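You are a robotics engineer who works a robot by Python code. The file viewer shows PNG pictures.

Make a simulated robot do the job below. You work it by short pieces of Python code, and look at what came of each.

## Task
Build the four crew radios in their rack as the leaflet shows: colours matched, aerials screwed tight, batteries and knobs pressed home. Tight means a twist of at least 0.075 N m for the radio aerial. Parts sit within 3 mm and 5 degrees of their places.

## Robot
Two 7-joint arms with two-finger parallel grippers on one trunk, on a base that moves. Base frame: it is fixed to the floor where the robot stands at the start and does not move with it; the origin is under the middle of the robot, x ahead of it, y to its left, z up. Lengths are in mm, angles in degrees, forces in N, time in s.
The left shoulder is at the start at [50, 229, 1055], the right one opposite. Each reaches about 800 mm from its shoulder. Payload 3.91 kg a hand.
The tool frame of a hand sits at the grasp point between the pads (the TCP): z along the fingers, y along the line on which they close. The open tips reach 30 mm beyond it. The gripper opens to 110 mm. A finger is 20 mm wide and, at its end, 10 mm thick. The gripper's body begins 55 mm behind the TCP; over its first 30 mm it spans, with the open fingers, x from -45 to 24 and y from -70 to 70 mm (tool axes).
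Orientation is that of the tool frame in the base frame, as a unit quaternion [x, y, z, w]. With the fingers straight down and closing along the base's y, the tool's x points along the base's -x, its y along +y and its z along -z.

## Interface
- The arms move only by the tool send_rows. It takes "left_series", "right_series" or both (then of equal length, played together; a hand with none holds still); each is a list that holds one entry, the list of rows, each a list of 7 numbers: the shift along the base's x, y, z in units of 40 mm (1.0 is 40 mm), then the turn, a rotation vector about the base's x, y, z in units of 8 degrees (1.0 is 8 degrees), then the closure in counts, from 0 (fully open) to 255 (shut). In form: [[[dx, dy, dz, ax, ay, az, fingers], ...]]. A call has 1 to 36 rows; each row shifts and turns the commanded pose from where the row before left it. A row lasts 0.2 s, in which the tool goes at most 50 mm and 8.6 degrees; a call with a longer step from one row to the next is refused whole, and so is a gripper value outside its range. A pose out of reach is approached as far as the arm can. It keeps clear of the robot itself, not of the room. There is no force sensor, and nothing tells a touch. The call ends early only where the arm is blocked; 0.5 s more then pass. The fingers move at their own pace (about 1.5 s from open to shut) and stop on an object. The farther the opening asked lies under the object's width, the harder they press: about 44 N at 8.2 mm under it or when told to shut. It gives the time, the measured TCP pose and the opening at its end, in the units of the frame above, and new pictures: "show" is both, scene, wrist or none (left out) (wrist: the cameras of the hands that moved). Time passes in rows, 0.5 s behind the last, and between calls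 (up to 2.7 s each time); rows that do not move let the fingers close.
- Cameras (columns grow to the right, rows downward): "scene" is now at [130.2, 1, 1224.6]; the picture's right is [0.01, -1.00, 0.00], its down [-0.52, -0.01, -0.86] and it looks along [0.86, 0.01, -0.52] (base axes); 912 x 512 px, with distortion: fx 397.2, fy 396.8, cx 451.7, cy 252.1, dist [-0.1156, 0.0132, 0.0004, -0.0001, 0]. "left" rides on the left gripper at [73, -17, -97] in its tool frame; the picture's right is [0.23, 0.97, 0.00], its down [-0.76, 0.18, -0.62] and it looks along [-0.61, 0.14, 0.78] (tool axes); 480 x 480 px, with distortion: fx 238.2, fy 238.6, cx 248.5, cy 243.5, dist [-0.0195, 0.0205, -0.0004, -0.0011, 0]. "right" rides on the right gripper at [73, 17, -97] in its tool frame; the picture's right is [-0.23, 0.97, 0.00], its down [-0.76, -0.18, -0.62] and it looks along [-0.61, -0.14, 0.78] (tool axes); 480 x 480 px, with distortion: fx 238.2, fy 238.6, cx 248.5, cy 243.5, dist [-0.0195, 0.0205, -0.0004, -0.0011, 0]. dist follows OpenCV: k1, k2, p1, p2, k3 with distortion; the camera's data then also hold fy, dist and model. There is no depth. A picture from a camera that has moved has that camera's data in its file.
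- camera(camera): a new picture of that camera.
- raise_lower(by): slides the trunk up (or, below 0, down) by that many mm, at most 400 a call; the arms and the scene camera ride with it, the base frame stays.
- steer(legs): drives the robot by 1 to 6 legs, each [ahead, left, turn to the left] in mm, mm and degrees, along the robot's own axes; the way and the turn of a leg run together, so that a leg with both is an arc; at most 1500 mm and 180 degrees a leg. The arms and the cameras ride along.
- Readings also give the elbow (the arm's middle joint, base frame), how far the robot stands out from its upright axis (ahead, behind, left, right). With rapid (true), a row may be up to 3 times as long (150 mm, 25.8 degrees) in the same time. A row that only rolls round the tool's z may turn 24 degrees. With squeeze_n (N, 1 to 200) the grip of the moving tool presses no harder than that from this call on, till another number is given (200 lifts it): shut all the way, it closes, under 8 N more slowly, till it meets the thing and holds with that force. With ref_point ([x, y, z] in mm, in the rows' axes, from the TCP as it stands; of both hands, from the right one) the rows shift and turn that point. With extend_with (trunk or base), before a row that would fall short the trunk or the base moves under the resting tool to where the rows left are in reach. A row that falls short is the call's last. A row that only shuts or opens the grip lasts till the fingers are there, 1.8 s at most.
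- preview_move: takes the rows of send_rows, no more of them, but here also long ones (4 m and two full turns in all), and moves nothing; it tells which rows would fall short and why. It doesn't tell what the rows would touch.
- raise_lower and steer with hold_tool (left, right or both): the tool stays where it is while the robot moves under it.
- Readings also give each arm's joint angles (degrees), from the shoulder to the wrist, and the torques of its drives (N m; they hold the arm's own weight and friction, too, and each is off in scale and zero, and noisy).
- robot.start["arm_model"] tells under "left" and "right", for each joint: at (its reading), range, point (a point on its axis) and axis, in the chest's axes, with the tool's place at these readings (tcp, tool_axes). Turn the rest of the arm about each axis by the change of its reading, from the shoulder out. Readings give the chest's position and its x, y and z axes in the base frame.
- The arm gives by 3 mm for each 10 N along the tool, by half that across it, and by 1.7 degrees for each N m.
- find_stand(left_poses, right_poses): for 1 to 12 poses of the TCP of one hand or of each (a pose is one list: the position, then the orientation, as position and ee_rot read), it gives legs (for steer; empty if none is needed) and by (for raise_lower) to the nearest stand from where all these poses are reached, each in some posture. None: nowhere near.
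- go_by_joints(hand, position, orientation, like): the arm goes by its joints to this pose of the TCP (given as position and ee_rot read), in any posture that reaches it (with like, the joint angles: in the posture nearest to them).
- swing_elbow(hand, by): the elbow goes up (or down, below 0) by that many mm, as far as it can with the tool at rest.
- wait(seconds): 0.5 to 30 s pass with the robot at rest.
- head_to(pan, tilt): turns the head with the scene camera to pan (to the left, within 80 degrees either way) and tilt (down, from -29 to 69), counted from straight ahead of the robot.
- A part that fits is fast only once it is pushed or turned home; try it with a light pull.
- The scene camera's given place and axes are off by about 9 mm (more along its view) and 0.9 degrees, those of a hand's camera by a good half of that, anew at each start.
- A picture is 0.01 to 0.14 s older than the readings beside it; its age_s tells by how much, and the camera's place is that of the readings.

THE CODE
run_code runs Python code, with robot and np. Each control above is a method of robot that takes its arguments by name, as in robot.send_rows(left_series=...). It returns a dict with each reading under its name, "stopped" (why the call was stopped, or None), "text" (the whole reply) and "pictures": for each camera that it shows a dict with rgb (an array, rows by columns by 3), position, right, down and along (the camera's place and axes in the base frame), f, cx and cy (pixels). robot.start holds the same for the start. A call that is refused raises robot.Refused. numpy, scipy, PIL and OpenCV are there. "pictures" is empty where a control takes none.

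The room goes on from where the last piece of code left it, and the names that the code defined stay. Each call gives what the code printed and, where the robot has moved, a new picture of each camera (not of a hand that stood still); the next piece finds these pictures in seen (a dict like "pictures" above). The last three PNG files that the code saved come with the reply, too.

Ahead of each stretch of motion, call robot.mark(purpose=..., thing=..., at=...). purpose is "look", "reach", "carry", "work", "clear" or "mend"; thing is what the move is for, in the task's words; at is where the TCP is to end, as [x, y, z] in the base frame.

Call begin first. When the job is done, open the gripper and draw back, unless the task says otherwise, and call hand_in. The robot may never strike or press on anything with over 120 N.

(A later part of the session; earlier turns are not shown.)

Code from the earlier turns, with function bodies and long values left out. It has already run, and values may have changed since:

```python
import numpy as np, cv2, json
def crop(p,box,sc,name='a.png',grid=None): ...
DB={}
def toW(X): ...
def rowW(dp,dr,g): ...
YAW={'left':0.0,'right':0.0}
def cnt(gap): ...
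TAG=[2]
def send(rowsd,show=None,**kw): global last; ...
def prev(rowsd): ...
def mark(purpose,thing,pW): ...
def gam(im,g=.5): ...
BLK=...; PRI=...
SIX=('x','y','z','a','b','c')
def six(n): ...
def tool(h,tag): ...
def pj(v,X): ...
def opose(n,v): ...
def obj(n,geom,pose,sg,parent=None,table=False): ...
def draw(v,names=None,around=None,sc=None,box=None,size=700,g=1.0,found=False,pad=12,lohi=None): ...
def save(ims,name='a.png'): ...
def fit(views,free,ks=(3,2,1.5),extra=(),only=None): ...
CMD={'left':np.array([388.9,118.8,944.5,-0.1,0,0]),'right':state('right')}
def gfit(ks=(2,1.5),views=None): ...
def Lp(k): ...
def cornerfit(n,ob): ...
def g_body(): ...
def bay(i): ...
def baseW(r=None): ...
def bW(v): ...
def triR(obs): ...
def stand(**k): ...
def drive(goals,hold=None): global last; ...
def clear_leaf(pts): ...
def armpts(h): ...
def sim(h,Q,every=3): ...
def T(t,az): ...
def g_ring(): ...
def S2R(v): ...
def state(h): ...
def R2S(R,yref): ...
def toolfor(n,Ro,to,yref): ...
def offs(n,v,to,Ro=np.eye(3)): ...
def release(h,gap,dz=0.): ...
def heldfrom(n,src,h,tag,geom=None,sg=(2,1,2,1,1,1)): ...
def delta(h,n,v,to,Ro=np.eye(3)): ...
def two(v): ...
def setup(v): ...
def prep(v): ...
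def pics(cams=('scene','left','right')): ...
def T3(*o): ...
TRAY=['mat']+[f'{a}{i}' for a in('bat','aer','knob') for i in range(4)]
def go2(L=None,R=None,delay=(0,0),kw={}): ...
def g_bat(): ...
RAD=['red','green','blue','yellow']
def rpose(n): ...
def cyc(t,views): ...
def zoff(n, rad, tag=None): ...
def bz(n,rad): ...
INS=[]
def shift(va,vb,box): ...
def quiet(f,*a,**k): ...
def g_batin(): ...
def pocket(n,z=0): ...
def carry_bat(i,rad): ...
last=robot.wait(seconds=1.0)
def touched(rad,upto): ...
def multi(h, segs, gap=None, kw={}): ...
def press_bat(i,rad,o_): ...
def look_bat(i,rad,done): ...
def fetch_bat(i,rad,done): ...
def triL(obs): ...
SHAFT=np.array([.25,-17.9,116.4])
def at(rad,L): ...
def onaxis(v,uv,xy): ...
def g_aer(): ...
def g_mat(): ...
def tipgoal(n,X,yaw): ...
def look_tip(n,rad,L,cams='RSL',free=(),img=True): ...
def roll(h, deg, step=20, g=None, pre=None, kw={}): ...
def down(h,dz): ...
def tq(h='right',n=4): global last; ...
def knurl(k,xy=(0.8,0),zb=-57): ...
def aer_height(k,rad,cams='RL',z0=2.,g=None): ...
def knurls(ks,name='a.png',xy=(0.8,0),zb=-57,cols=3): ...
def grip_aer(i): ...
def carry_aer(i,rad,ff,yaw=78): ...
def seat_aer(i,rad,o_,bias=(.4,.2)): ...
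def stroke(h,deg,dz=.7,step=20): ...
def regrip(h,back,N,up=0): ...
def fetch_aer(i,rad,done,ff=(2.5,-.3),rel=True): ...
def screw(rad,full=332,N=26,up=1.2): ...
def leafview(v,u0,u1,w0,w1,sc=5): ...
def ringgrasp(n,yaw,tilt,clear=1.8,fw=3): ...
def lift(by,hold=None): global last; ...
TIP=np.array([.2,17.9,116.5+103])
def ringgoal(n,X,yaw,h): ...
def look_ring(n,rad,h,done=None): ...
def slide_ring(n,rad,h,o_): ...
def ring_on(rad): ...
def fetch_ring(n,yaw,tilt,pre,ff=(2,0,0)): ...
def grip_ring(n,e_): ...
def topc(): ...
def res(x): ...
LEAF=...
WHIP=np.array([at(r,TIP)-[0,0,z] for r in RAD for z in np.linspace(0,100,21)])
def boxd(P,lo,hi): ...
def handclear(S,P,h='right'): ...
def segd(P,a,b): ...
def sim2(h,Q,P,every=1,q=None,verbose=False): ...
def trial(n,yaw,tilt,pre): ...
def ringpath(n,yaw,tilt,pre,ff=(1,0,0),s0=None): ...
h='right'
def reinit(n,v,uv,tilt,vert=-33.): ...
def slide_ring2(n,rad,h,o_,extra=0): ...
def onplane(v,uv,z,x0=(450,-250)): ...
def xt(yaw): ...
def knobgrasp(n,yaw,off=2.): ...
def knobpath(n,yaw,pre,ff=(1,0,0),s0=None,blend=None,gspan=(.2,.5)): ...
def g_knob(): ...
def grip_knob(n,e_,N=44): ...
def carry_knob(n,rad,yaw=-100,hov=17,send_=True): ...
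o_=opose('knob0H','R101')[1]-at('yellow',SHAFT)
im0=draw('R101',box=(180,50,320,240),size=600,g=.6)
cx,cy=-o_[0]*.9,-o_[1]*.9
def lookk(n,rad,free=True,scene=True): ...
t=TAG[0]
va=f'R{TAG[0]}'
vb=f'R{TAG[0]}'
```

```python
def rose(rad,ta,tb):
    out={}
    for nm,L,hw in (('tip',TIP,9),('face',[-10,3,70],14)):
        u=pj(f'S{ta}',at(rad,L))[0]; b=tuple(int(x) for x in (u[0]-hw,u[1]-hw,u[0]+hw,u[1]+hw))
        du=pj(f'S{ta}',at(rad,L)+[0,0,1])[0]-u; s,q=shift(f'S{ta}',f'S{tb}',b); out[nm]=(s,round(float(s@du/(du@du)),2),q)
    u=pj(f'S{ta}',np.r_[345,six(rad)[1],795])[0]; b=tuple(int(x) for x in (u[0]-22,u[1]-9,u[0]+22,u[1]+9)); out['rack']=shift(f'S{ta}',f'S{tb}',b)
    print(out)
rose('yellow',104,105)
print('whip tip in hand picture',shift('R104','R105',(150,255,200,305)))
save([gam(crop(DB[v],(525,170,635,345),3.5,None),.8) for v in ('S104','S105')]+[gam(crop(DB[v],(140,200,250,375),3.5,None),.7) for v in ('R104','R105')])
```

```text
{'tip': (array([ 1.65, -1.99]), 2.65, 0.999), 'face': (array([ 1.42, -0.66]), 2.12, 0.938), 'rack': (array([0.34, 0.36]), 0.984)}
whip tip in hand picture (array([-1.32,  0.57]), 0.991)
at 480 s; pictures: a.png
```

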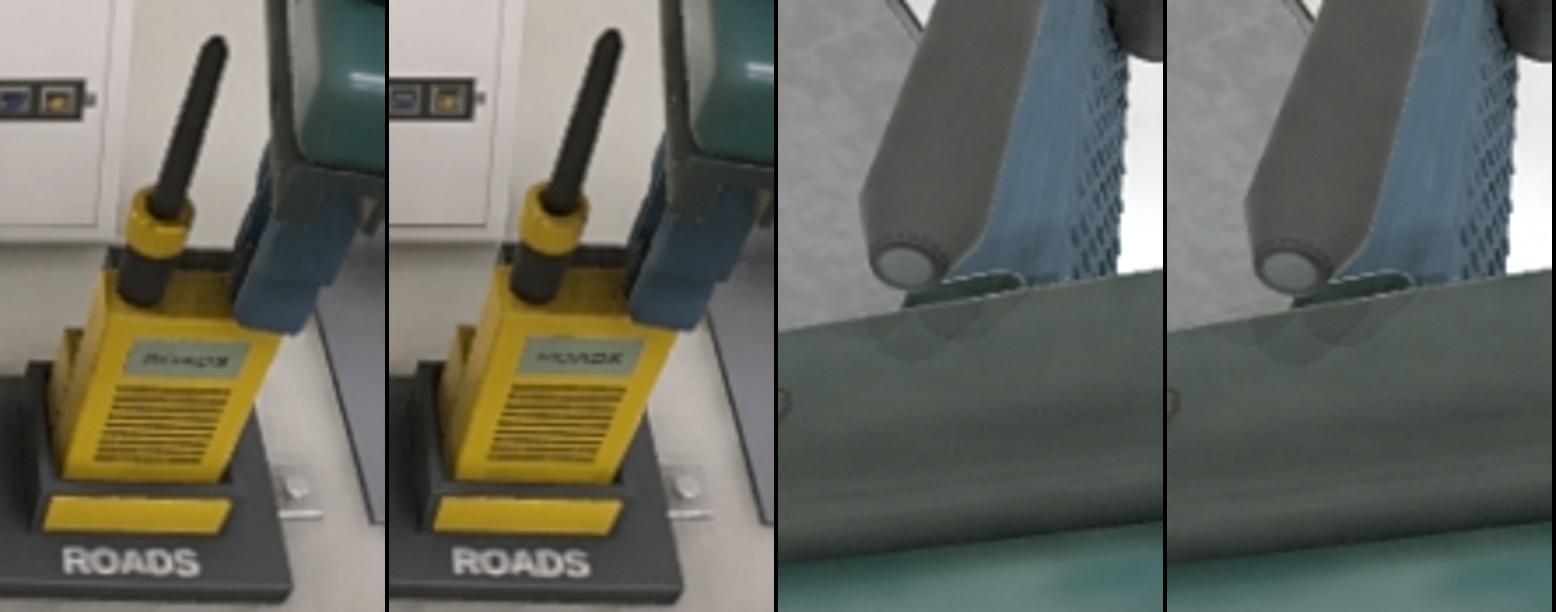

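```python
def knob_on(rad):
    obj('kn_'+rad,g_knob,[.25,-17.9,116.4,0,0,0],[.4,.4,1.5,.5,.5,1e-3],parent=rad); INS.append('kn_'+rad)
def setdown(rad,dz=5.):
    h='right'
    send({h:[rowW([0,0,-dz*.6],[0,0,0],255),rowW([0,0,-dz*.4],[0,0,0],255)]}); CMD[h][2]-=dz; print('set down',state(h)-CMD[h],last['right_joint torques'])
    mark('clear','knob',np.r_[CMD[h][:2],992])
    send({h:[[0,0,0,0,0,0,cnt(32)]]}); knob_on(rad); touched(rad,TAG[0]+1)
def fetch_knob(n,yaw,pre,blend,ff=(0,-1,1.5)):
    h='right'; G_,rows,Q=knobpath(n,yaw,pre,ff=ff,blend=blend)
    tx=prev({h:rows})[0]; assert 'every row' in tx,tx
    print('clearances',sim2(h,Q,WHIP)[0])
    mark('reach','knob',G_)
    send({h:rows}); CMD[h]=Q[-1].copy(); YAW[h]=yaw
    t=pics(('right','scene')); print(state(h)-G_,last['right_finger_gap'],toW(last['right_elbow']))
    quiet(fit,{f'R{t}':TRAY+['rack'],f'S{t}':TRAY+['rack']+RAD+INS},RAD+[x for x in INS if x.startswith('kn_')],ks=(3,2,1.2)); e_=tool(h,t)[1]-G_[:3]; print('off grasp by',e_)
    for r in RAD: print(r,six(r),six('kn_'+r)[:3] if 'kn_'+r in INS else '')
    save([draw(f'R{t}',box=(205,160,295,250),size=450,g=.5),gam(crop(DB[f'S{t}'],(255,170,625,320),3,None),.8)])
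    return e_
setdown('yellow')
c=CMD[h].copy()
e_=fetch_knob('knob1',-100,[(c[0],c[1],990,-100,0,0),(408,-200,975,-100,0,0)],[18,50,35])
```

```text
set down [-1.37 -0.39 -2.17  0.01 -0.22  0.07] [4.86, 0.71, 4.05, -0.67, -0.21, -0.17, -0.05]
clearances [ 15.  69. 138. 266.   0.]
pictures 106
[-0.22 -0.78  0.8   0.01 -0.29  0.22] 31.8 [ 227.81 -460.28 1115.4 ]
off grasp by [-0.15 -0.51  1.91]
red [383.96 218.19 796.03   0.05   0.19   0.17] 
green [383.76 118.36 796.04   0.03   0.11  -0.71] 
blue [383.93  18.32 795.73  -0.14   0.06  -1.05] 
yellow [383.21 -82.27 796.03   0.01   0.26  -0.53] [  0.22 -18.06 116.36]
at 485 s; pictures: scene, right, a.png
```

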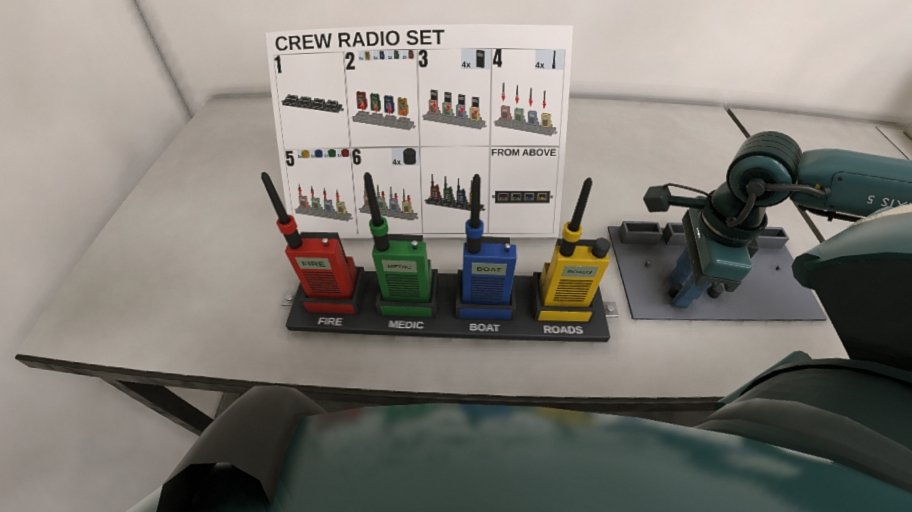

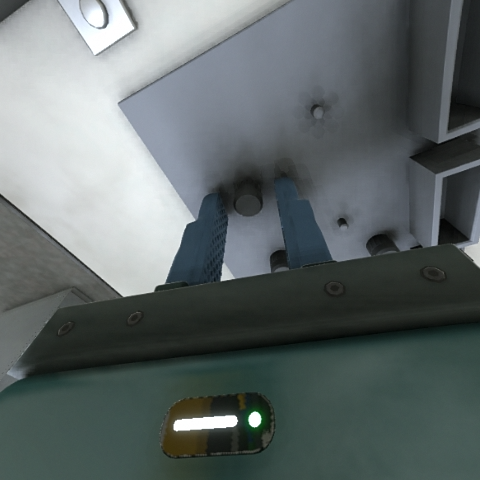

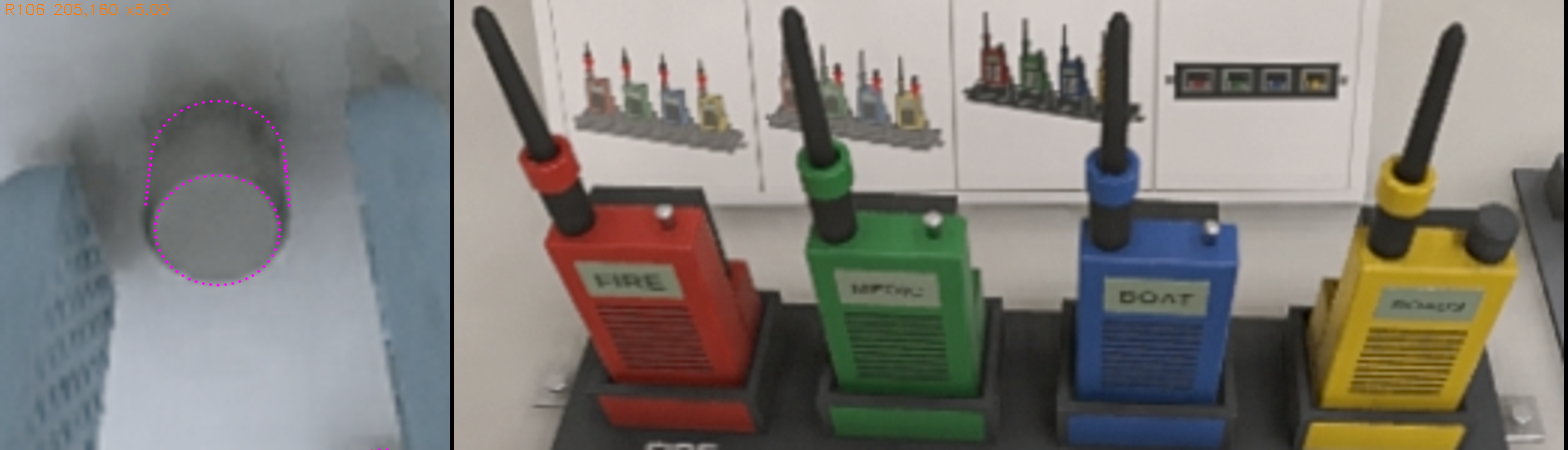

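```python
grip_knob('knob1',np.array([0,0,1.9]))
Q=carry_knob('knob1H','blue',send_=False); print(Q.round(1)); print(sim2(h,Q,WHIP)[0],sim2(h,Q,LEAF)[0])
def fingclear(S,P,gap=17):
    L=S2R(S).inv().apply(P-S[:3]); return min(boxd(L,[-11,-gap/2-12,5],[11,gap/2+12,35]),boxd(L,[-14,-gap/2-26,-55],[14,gap/2+26,5]))
QQ=np.array([a+(b-a)*u for a,b in zip(Q[:-1],Q[1:]) for u in (0,.25,.5,.75)])
print('fingers to whips',min(fingclear(s,WHIP) for s in QQ))
```

```text
pictures 107
gap 15.7 held [ -2.56   0.06 -33.52  -0.23  -0.16  99.98] moved [ 0.13 -0.77] true-cmd [-0.17 -0.38 -0.89]
[[ 419.6 -254.8  818.9 -100.     0.     0. ]
 [ 419.6 -254.8  831.1 -100.     0.     0. ]
 [ 419.6 -254.8  857.8 -100.     0.     0. ]
 [ 422.  -248.5  894.  -100.     0.     0. ]
 [ 429.4 -229.2  924.5 -100.     0.     0. ]
 [ 438.2 -206.   952.  -100.     0.     0. ]
 [ 445.9 -178.8  975.9 -100.     0.     0. ]
 [ 450.6 -145.4  990.6 -100.     0.     0. ]
 [ 452.  -108.7  995.  -100.     0.     0. ]
 [ 452.   -71.7  995.  -100.     0.     0. ]
 [ 452.   -34.6  995.  -100.     0.     0. ]
 [ 438.6   -2.9  993.4 -100.     0.     0. ]
 [ 402.1   -1.3  989.  -100.     0.     0. ]
 [ 383.5   -1.8  974.9 -100.     0.     0. ]
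 [ 383.5   -1.8  962.7 -100.     0.     0. ]]
[ 14.  73. 127. 215.   0.] [125. 218. 255. 321.   0.]
fingers to whips 19.239804874933952
at 486 s; pictures: scene, right, a.png
```

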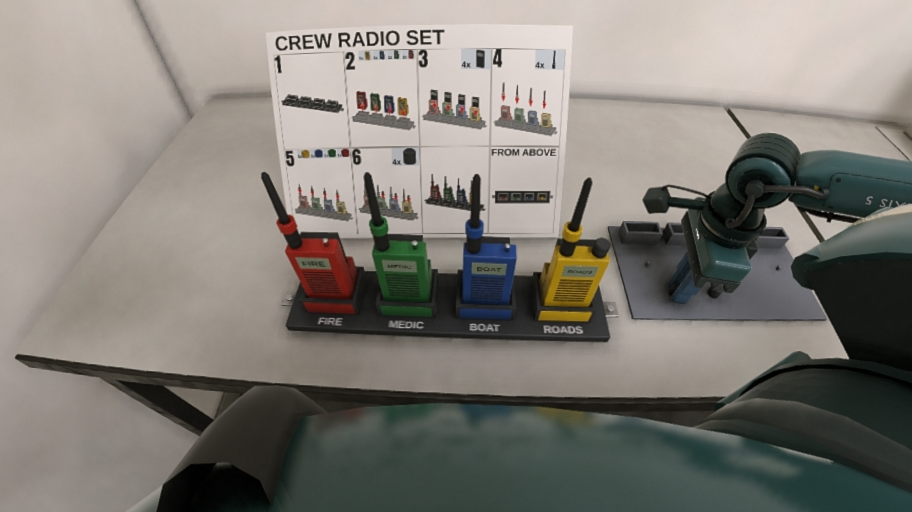

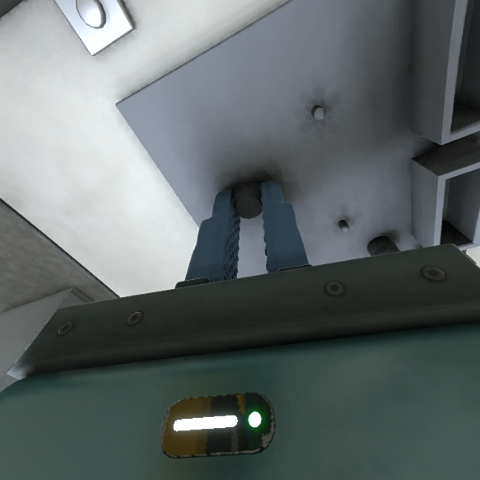

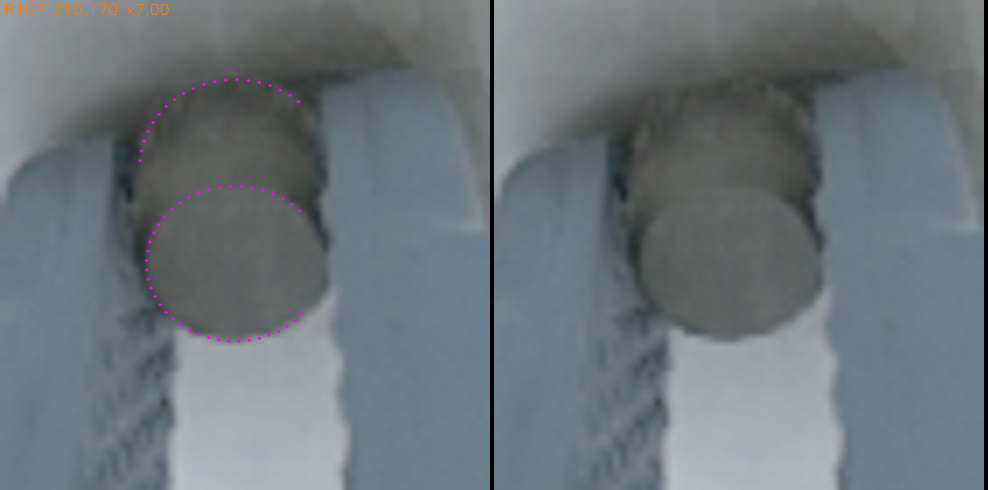

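```python
def hover_knob(n,rad):
    t=pics(('right','scene')); ns=['rack']+RAD+INS
    quiet(fit,{f'R{t}':ns+[n],f'S{t}':ns},RAD+[n],ks=(2.5,1.5,1.2))
    o=opose(n,f'R{t}')[1]-at(rad,SHAFT); print('offset',o,'true-cmd',tool('right',t)[1]-CMD['right'][:3],'radio',six(rad),'held',six(n)[:5])
    save([draw(f'R{t}',box=(170,50,330,250),size=640,g=.6)]); return o
carry_knob('knob1H','blue'); o_=hover_knob('knob1H','blue')
```

```text
right 14 rows; at [382.94  -1.32 960.9  -99.99  -0.18   0.18] err [-0.52  0.48 -1.79  0.01 -0.18  0.18] gap 15.7 q [91.7, 55.4, -82.7, 130.5, -83.8, 95.9, 21.0] tq [9.35, 0.07, 5.6, -0.75, -0.11, -0.02, -0.04]
pictures 108
offset [-1.26  0.45 14.99] true-cmd [-1.73  0.18 -1.82] radio [384.02  18.46 796.25  -0.13  -0.08  -1.1 ] held [ -2.87   0.16 -33.2   -0.25   0.35]
at 489 s; pictures: scene, right, a.png
```

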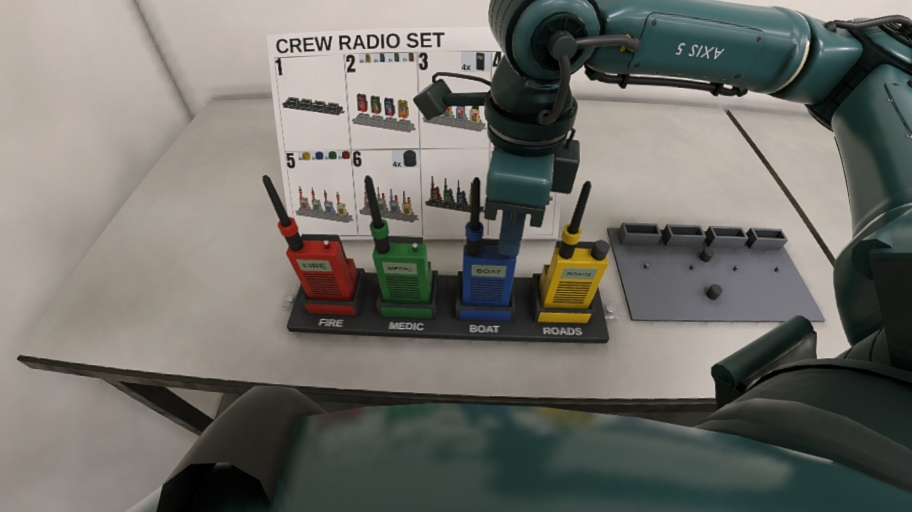

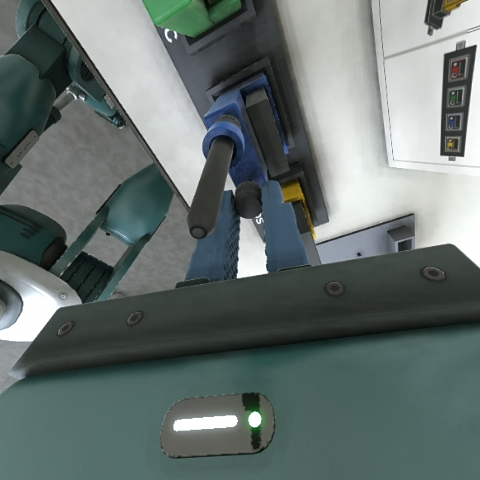

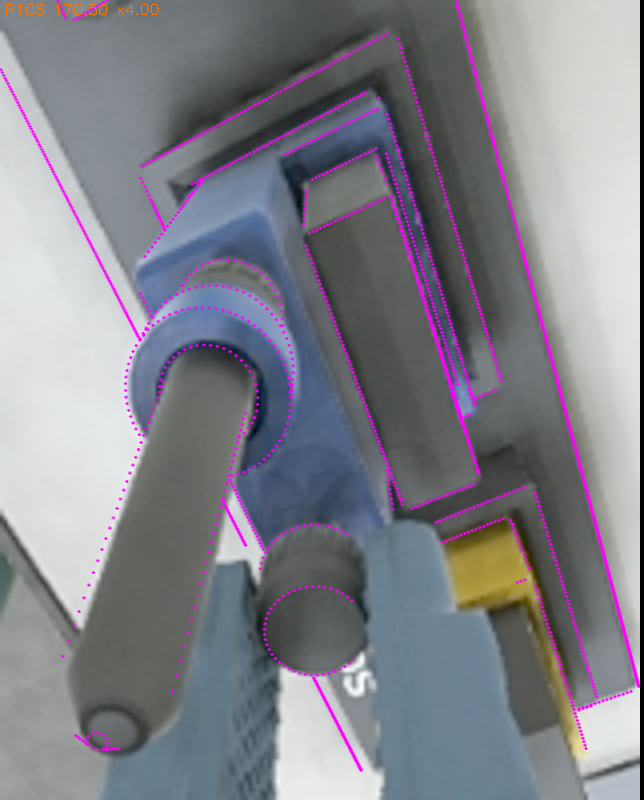

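```python
def press_knob(n,rad,o_,cxy):
    h='right'; cx,cy=cxy; e0=state(h)-CMD[h]
    mark('work','knob',CMD[h]-[0,0,o_[2],0,0,0])
    e_=multi(h,[((cx,cy,-(o_[2]-11)),3),((cx,cy,-(o_[2]-3)),2.5)])
    if e_[2]>max(e0[2],-1.5)+2.5: print('held up on the shaft'); lookk(n,rad); return False
    e_=multi(h,[((0,0,-12.5),3)]); o=lookk(n,rad); ta=TAG[0]
    if o[2]>1.3: print('not home'); return False
    multi(h,[((0,0,13.5),6)]); tb=pics(('right','scene')); rose(rad,ta,tb)
    u=pj(f'R{ta}',at(rad,TIP))[0]; b=tuple(int(x) for x in (u[0]-25,u[1]-30,u[0]+25,u[1]+15)); print('whip tip in hand picture',shift(f'R{ta}',f'R{tb}',b))
    u=pj(f'S{ta}',at(rad,[0,0,116]))[0]; bs=tuple(int(x) for x in (u[0]-55,u[1]-85,u[0]+55,u[1]+90)); bs=(bs[0],bs[1],bs[0]+110,bs[1]+175)
    save([gam(crop(DB[f'S{v}'],bs,3,None),.8) for v in (ta,tb)]+[gam(crop(DB[f'R{v}'],(140,100,300,310),2.5,None),.7) for v in (ta,tb)])
    return True
press_knob('knob1H','blue',o_,(1.0,-.1))
```

```text
right 6 rows; at [384.28  -3.49 952.5  -99.99] err [-0.18 -1.59  1.8   0.01 -0.29  0.22] gap 15.7 tq [7.41, -0.93, 3.74, -1.02, -0.29, -0.28, -0.03]
held up on the shaft
pictures 109
knob over top [ 0.29 -1.02  7.59] true-cmd [-0.9  -1.31  2.32] radio [384.18  18.51 795.79  -0.13  -0.13  -0.68] held [ -2.87   0.1  -33.24  -0.33   0.31]
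at 490 s; pictures: scene, right
```

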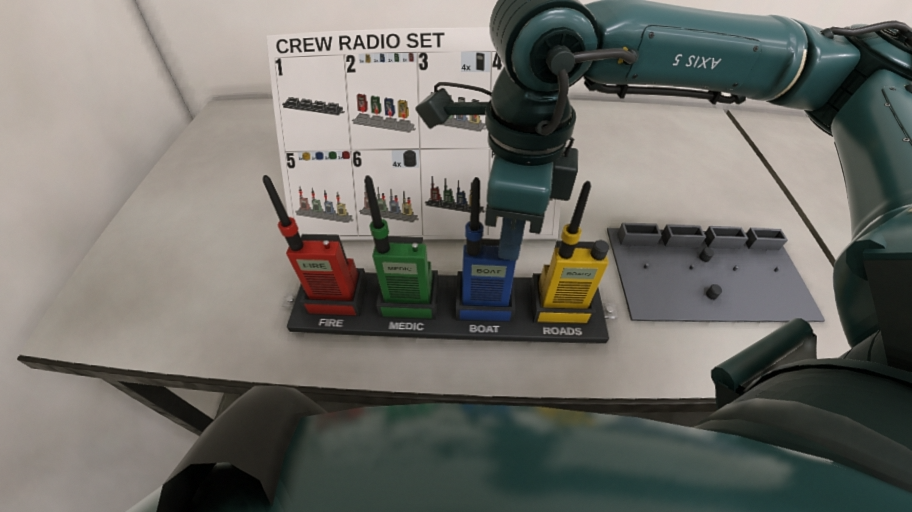

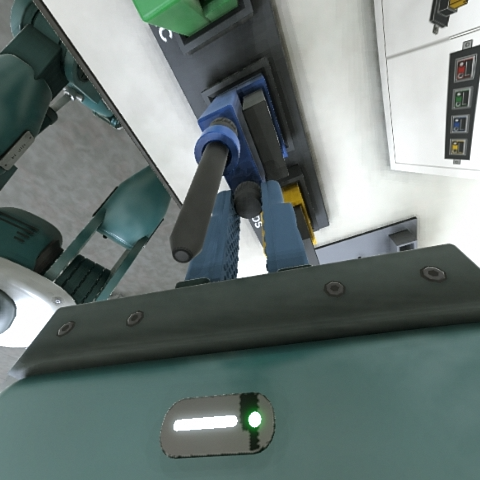

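```python
mark('work','knob',CMD[h]-[0,0,5,0,0,0])
e_=multi(h,[((-.2,1.4,2.2),1.5)]); o=lookk('knob1H','blue')
```

```text
right 2 rows; at [384.24  -0.52 952.2  -99.88] err [-0.02 -0.02 -0.7   0.12  0.04  0.11] gap 15.7 tq [9.51, -0.97, 5.11, -0.83, -0.22, -0.45, -0.03]
pictures 110
knob over top [-0.07 -0.27  5.54] true-cmd [-1.06 -0.33 -1.01] radio [384.11  18.83 796.54  -0.63  -0.02  -1.12] held [ -2.87   0.1  -33.22  -0.32   0.29]
at 491 s; pictures: scene
```

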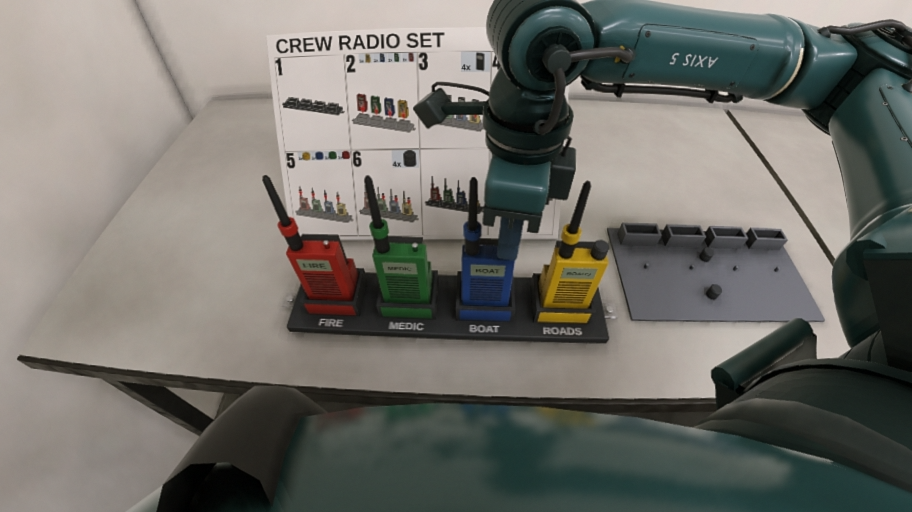

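```python
def press_rest(n,rad,dz,cxy=(0,0)):
    h='right'
    e_=multi(h,[((cxy[0],cxy[1],-dz),2.5),((cxy[0],cxy[1],-dz-9.5),3)]); o=lookk(n,rad); ta=TAG[0]
    if o[2]>1.3: print('not home'); return False
    multi(h,[((0,0,13.5),6)]); tb=pics(('right','scene')); rose(rad,ta,tb)
    u=pj(f'R{ta}',at(rad,TIP))[0]; b=tuple(int(x) for x in (u[0]-25,u[1]-30,u[0]+25,u[1]+15)); print('whip tip in hand picture',shift(f'R{ta}',f'R{tb}',b))
    u=pj(f'S{ta}',at(rad,[0,0,116]))[0]; bs=(int(u[0]-55),int(u[1]-85)); bs=(bs[0],bs[1],bs[0]+110,bs[1]+175)
    save([gam(crop(DB[f'S{v}'],bs,3,None),.8) for v in (ta,tb)]+[gam(crop(DB[f'R{v}'],(140,100,300,310),2.5,None),.7) for v in (ta,tb)])
    return True
press_rest('knob1H','blue',5.8,(0,-.5))
```

```text
right 7 rows; at [382.71  -3.86 944.7  -99.99] err [-1.55 -2.86  7.1   0.01 -0.22  0.44] gap 15.7 tq [3.52, -0.8, 1.02, -0.32, -0.41, -1.05, -0.07]
pictures 111
knob over top [-0.18 -1.21 -0.31] true-cmd [-0.55 -1.52  7.58] radio [384.44  18.45 795.62  -0.51   0.06  -0.44] held [ -2.8    0.1  -33.34  -0.36   0.2 ]
right 3 rows; at [384.68  -2.16 947.9  -99.99] err [ 0.42 -1.16 -3.2   0.01  0.04  0.11] gap 15.7 tq [10.99, -0.45, 6.18, -1.11, 0.0, 0.02, -0.04]
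pictures 112
{'tip': (array([-0.32, -3.68]), 4.24, 0.998), 'face': (array([ 0.23, -1.92]), 3.89, 0.991), 'rack': (array([0.3 , 0.27]), 0.987)}
whip tip in hand picture (array([-1.49, -0.8 ]), 0.987)
at 494 s; pictures: scene, right, a.png
```

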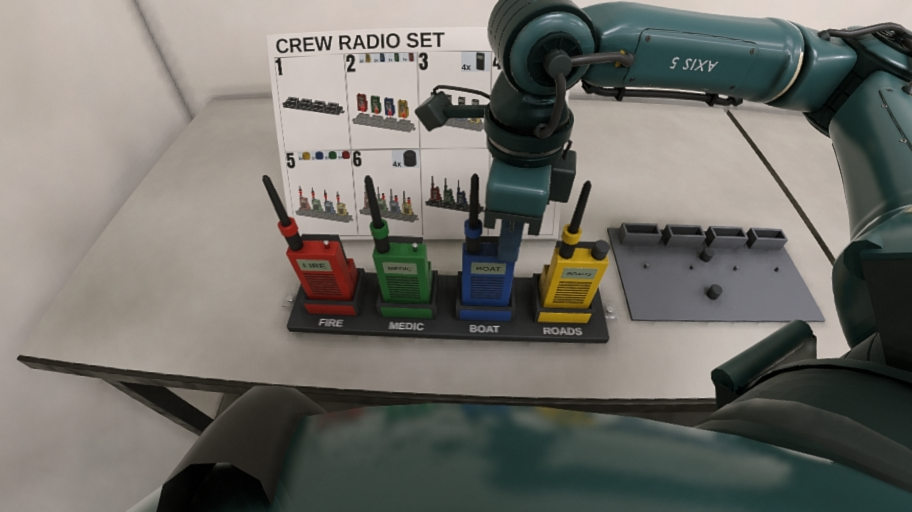

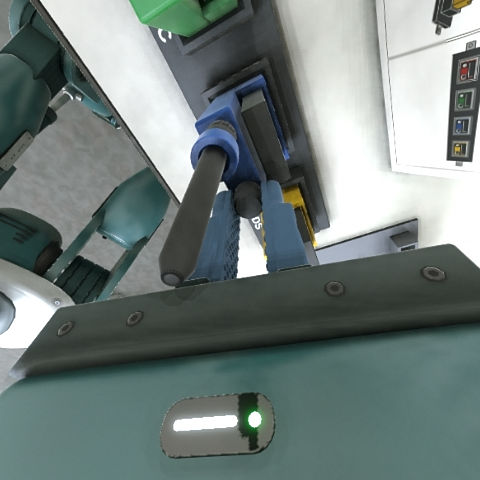

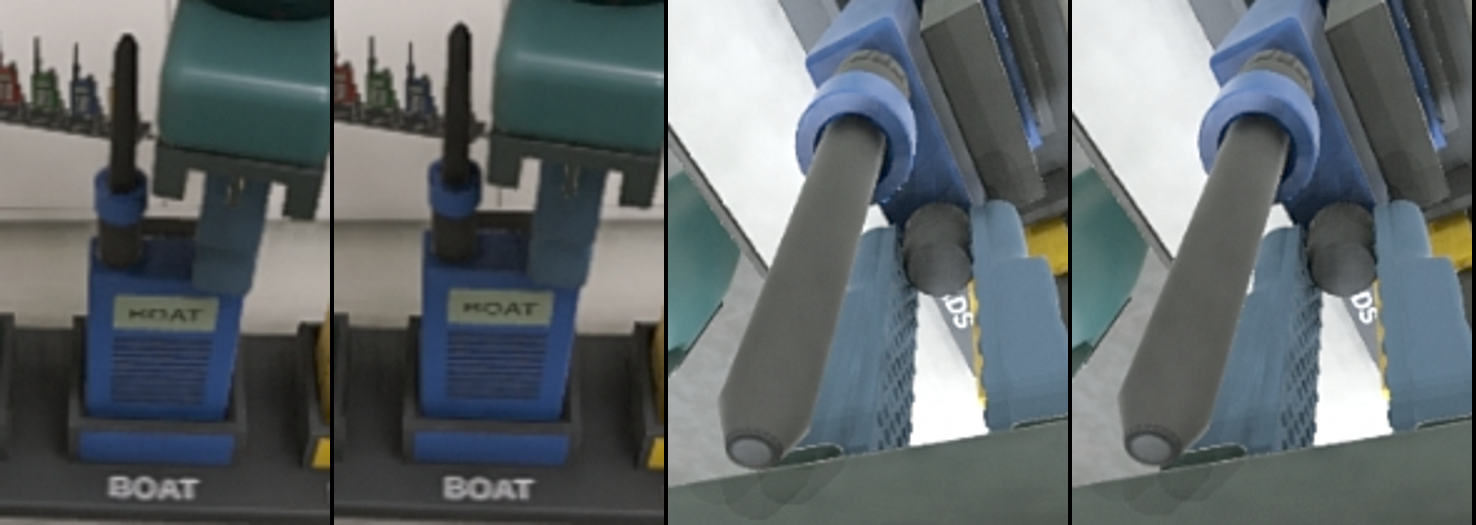

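```python
setdown('blue')
c=CMD[h].copy()
pre=[(c[0],c[1],992,-100,0,0),(457,c[1]-4,998,-100,0,0),(455,-180,990,-100,0,0)]
G_,rows,Q=knobpath('knob2',-100,pre,blend=[18,28,60,35])
QQ=np.array([a+(b-a)*u for a,b in zip(Q[:-1],Q[1:]) for u in (0,.25,.5,.75)])
print('fingers to whips',min(fingclear(s,WHIP,32) for s in QQ),min(handclear(s,WHIP) for s in QQ)); print(Q[:9,:3].round())
assert min(fingclear(s,WHIP,32) for s in QQ)>14
e_=fetch_knob('knob2',-100,pre,[18,28,60,35],ff=(0,-.5,.5))
```

```text
set down [ 0.05 -1.5  -0.5   0.01  0.04  0.11] [9.59, 0.34, 5.77, -0.55, -0.08, -0.09, -0.11]
fingers to whips 18.910768292806154 13.282436411334096
[[ 384.   -1.  946.]
 [ 384.   -1.  958.]
 [ 387.   -1.  985.]
 [ 421.   -3.  995.]
 [ 453.  -17.  997.]
 [ 456.  -53.  996.]
 [ 456.  -91.  994.]
 [ 456. -128.  992.]
 [ 453. -165.  986.]]
clearances [ 13.  69. 125. 217.   0.]
pictures 113
[-0.35  0.46 -0.5   0.01 -0.07  0.15] 31.6 [ 187.53 -467.1  1113.1 ]
off grasp by [-0.58  0.07  0.19]
red [383.94 218.18 795.96   0.11   0.12   0.18] 
green [383.8  118.38 796.11   0.07   0.04  -0.8 ] 
blue [384.45  18.57 795.92  -0.14   0.01  -0.23] [  0.23 -18.03 116.33]
yellow [383.04 -82.2  795.86   0.06   0.36  -0.4 ] [  0.23 -18.05 116.4 ]
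at 499 s; pictures: scene, right, a.png
```

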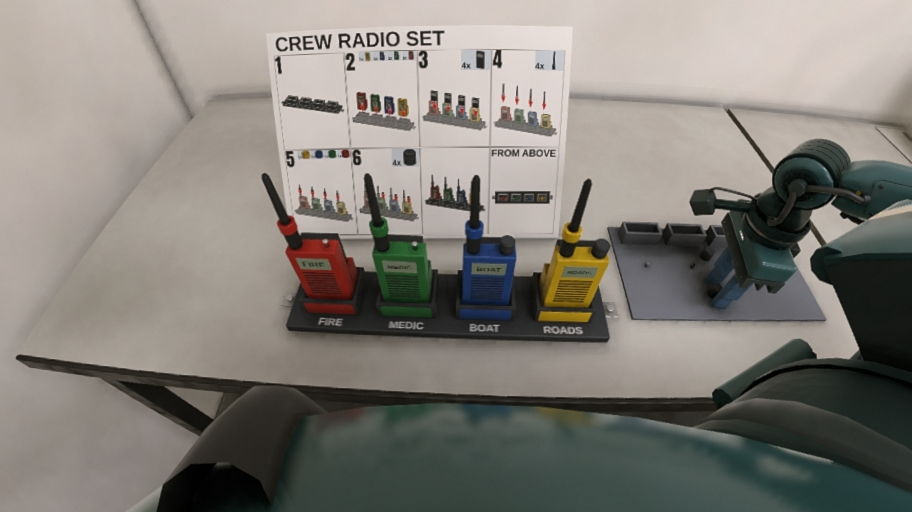

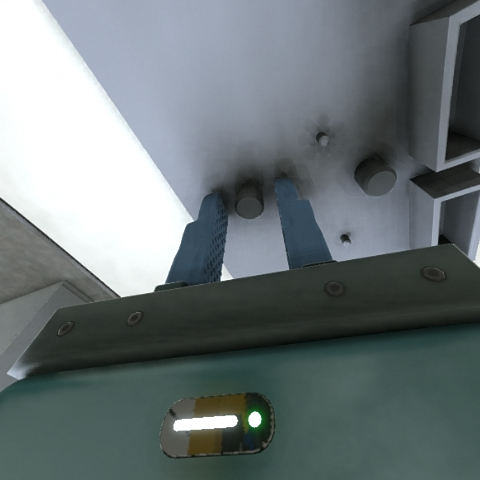

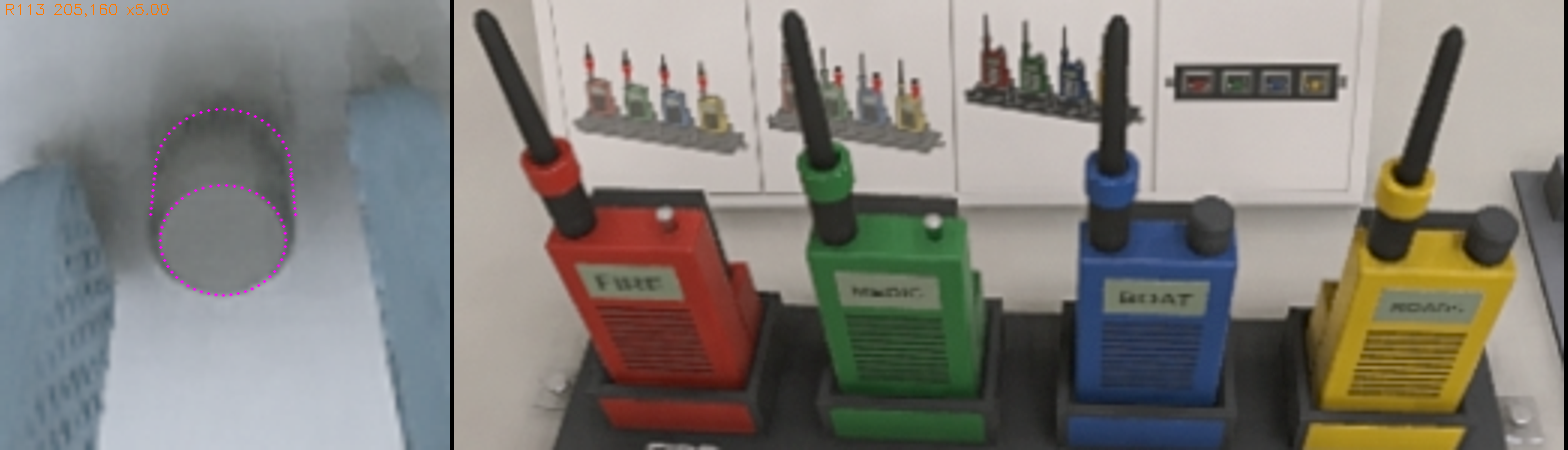

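```python
grip_knob('knob2',np.array([0,0,0.]))
d=six('knob2H'); assert 15<last['right_finger_gap']<17 and -4.5<d[0]<-.5 and -35.5<d[2]<-32
Q=carry_knob('knob2H','green',send_=False); QQ=np.array([a+(b-a)*u for a,b in zip(Q[:-1],Q[1:]) for u in (0,.25,.5,.75)])
r_=sim2(h,Q,WHIP)[0]; print(r_,min(fingclear(s,WHIP) for s in QQ)); assert r_[0]>11 and r_[2]>90 and min(fingclear(s,WHIP) for s in QQ)>14
carry_knob('knob2H','green'); o_=hover_knob('knob2H','green')
```

```text
pictures 114
gap 15.6 held [ -1.68   0.15 -33.83  -0.1   -0.09  99.95] moved [-0.49  0.08] true-cmd [-0.64  0.87 -1.47]
[ 14.  73. 124. 158.   0.] 18.494497541587684
right 18 rows; at [384.01  99.96 961.5  -99.99  -0.04   0.25] err [ 0.57  1.25 -1.82  0.01 -0.04  0.25] gap 15.5 q [91.5, 34.8, -83.7, 115.6, -85.9, 96.0, 26.6] tq [12.14, 0.51, 6.09, -0.68, -0.01, -0.04, -0.12]
pictures 115
offset [ 0.26  1.68 16.68] true-cmd [-0.08  1.43 -0.34] radio [383.69 118.43 796.33   0.06   0.02  -0.81] held [ -1.97   0.14 -33.59  -0.23   0.26]
at 504 s; pictures: scene, right, a.png
```

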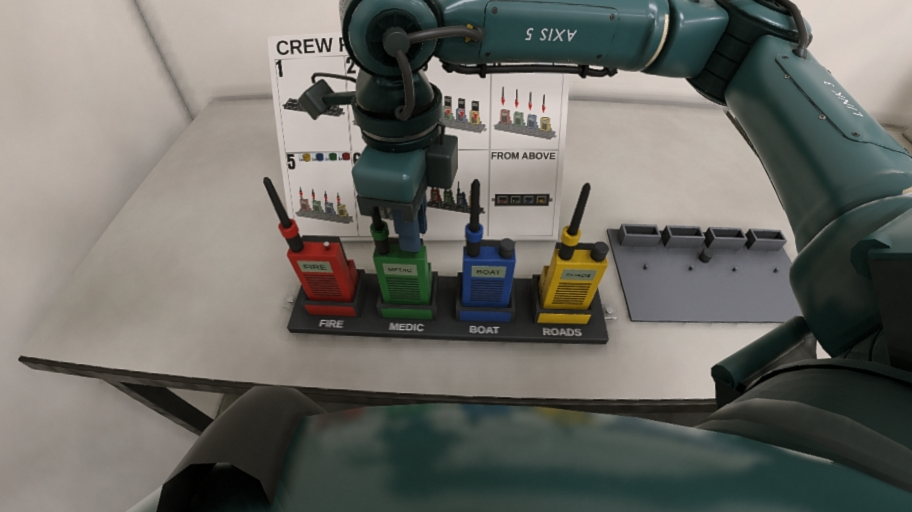

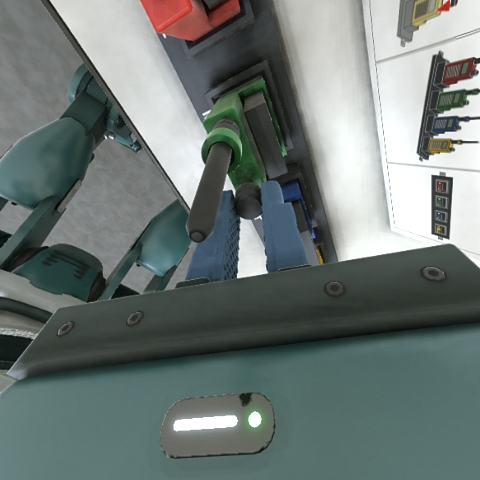

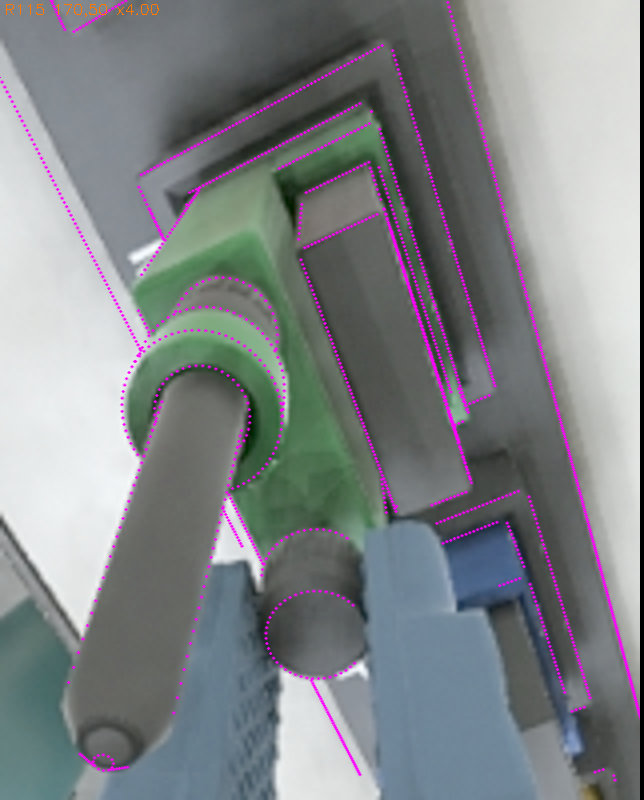

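```python
mark('work','knob',CMD[h]-[0,0,o_[2],0,0,0])
multi(h,[((-.1,-.5,-(o_[2]-10)),2.5)]); o=lookk('knob2H','green')
```

```text
right 3 rows; at [384.19 101.08 954.4  -99.99] err [ 0.85  2.87 -2.23  0.01 -0.11  0.04] gap 15.5 tq [11.79, 0.17, 6.16, -0.56, -0.07, 0.0, -0.08]
pictures 116
knob over top [0.29 2.11 9.37] true-cmd [ 0.18  2.22 -1.17] radio [383.9  118.41 796.15   0.06  -0.04  -0.81] held [ -2.05   0.13 -33.56  -0.26   0.35]
at 505 s; pictures: scene, right
```

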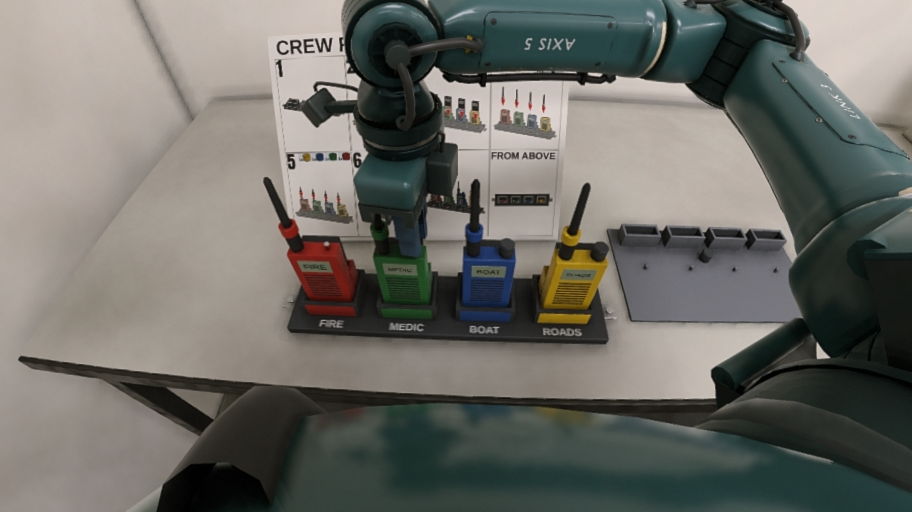

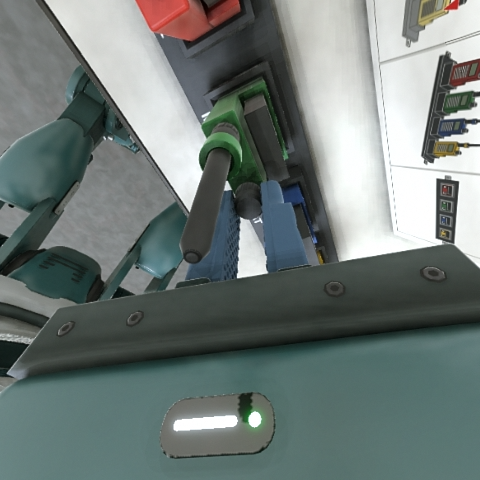

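```python
multi(h,[((-.2,-2.0,-1.0),1.3)]); o=lookk('knob2H','green')
```

```text
right 2 rows; at [384.77  97.38 954.7  -99.99] err [ 1.63  1.17 -0.93  0.01 -0.07  0.15] gap 15.5 tq [11.71, 0.4, 6.2, -0.6, 0.02, 0.08, -0.08]
pictures 117
knob over top [ 0.58 -0.76  9.38] true-cmd [ 0.46  1.27 -0.26] radio [383.82 118.48 796.17   0.13  -0.04  -1.1 ] held [ -2.06   0.15 -33.47  -0.26   0.43]
at 506 s; pictures: scene
```

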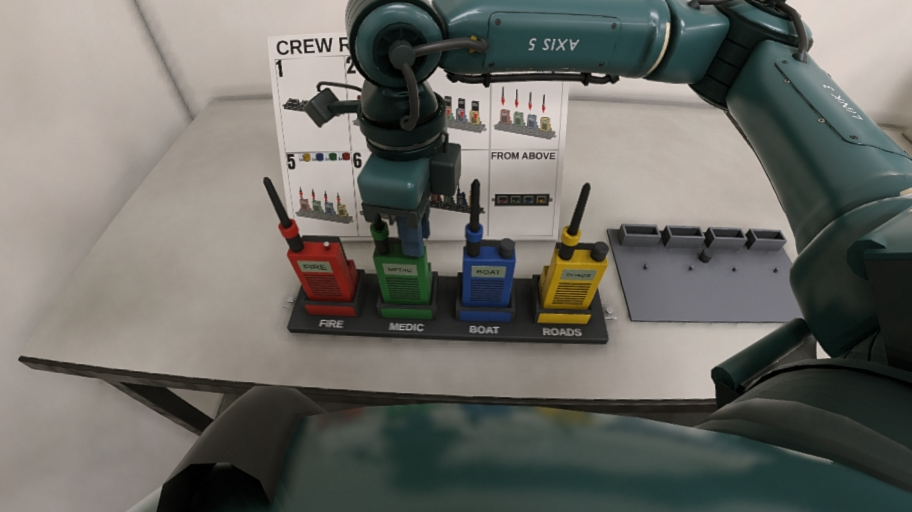

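```python
e_=multi(h,[((-.5,.4,-1.5),1.5),((-.5,.4,-5.5),2)]); o=lookk('knob2H','green')
```

```text
right 5 rows; at [382.91  96.88 949.5  -99.99] err [ 0.27  0.27 -0.63  0.01 -0.07  0.15] gap 15.5 tq [11.48, 0.7, 5.87, -0.49, -0.01, 0.12, -0.1]
pictures 118
knob over top [-0.44 -1.    5.08] true-cmd [0.35 0.15 0.64] radio [383.36 117.6  795.71  -0.05   0.18   0.07] held [ -2.01   0.14 -33.58  -0.23   0.28]
at 508 s; pictures: scene, right
```

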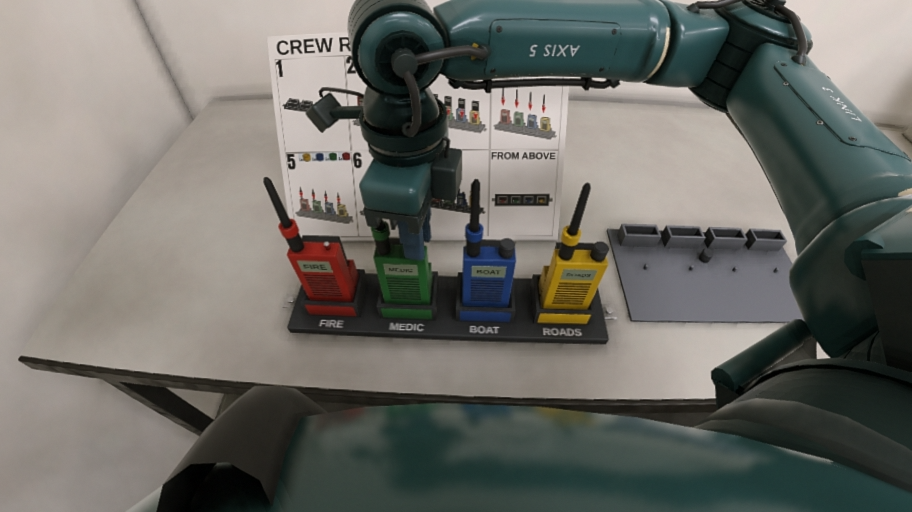

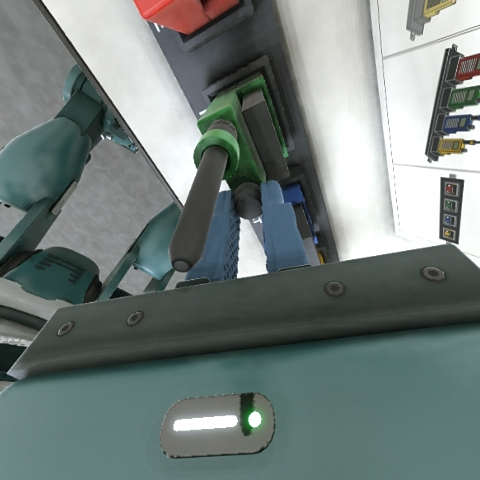

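```python
press_rest('knob2H','green',5.0,(.2,1.1))
```

```text
right 7 rows; at [382.86  97.52 944.9  -99.99] err [ 0.02 -0.19  9.27  0.01 -0.36  0.36] gap 15.5 tq [4.42, 0.1, 0.01, -0.34, -0.27, -0.15, -0.09]
pictures 119
knob over top [-0.43 -0.49 -0.51] true-cmd [-0.47 -0.4   9.6 ] radio [383.36 117.96 795.88   0.07  -0.05   0.22] held [ -1.99   0.15 -33.5   -0.31   0.31]
right 3 rows; at [381.73  97.56 947.6  -99.88] err [-1.11 -0.15 -1.53  0.12 -0.07  0.15] gap 15.5 tq [12.97, -0.55, 7.04, -0.5, 0.27, 0.16, -0.1]
pictures 120
{'tip': (array([-2.32,  0.77]), -0.31, 0.999), 'face': (array([-0.27, -0.88]), 1.83, 0.978), 'rack': (array([0.03, 0.27]), 0.988)}
whip tip in hand picture (array([-0.87,  0.37]), 0.93)
at 510 s; pictures: scene, a.png
```

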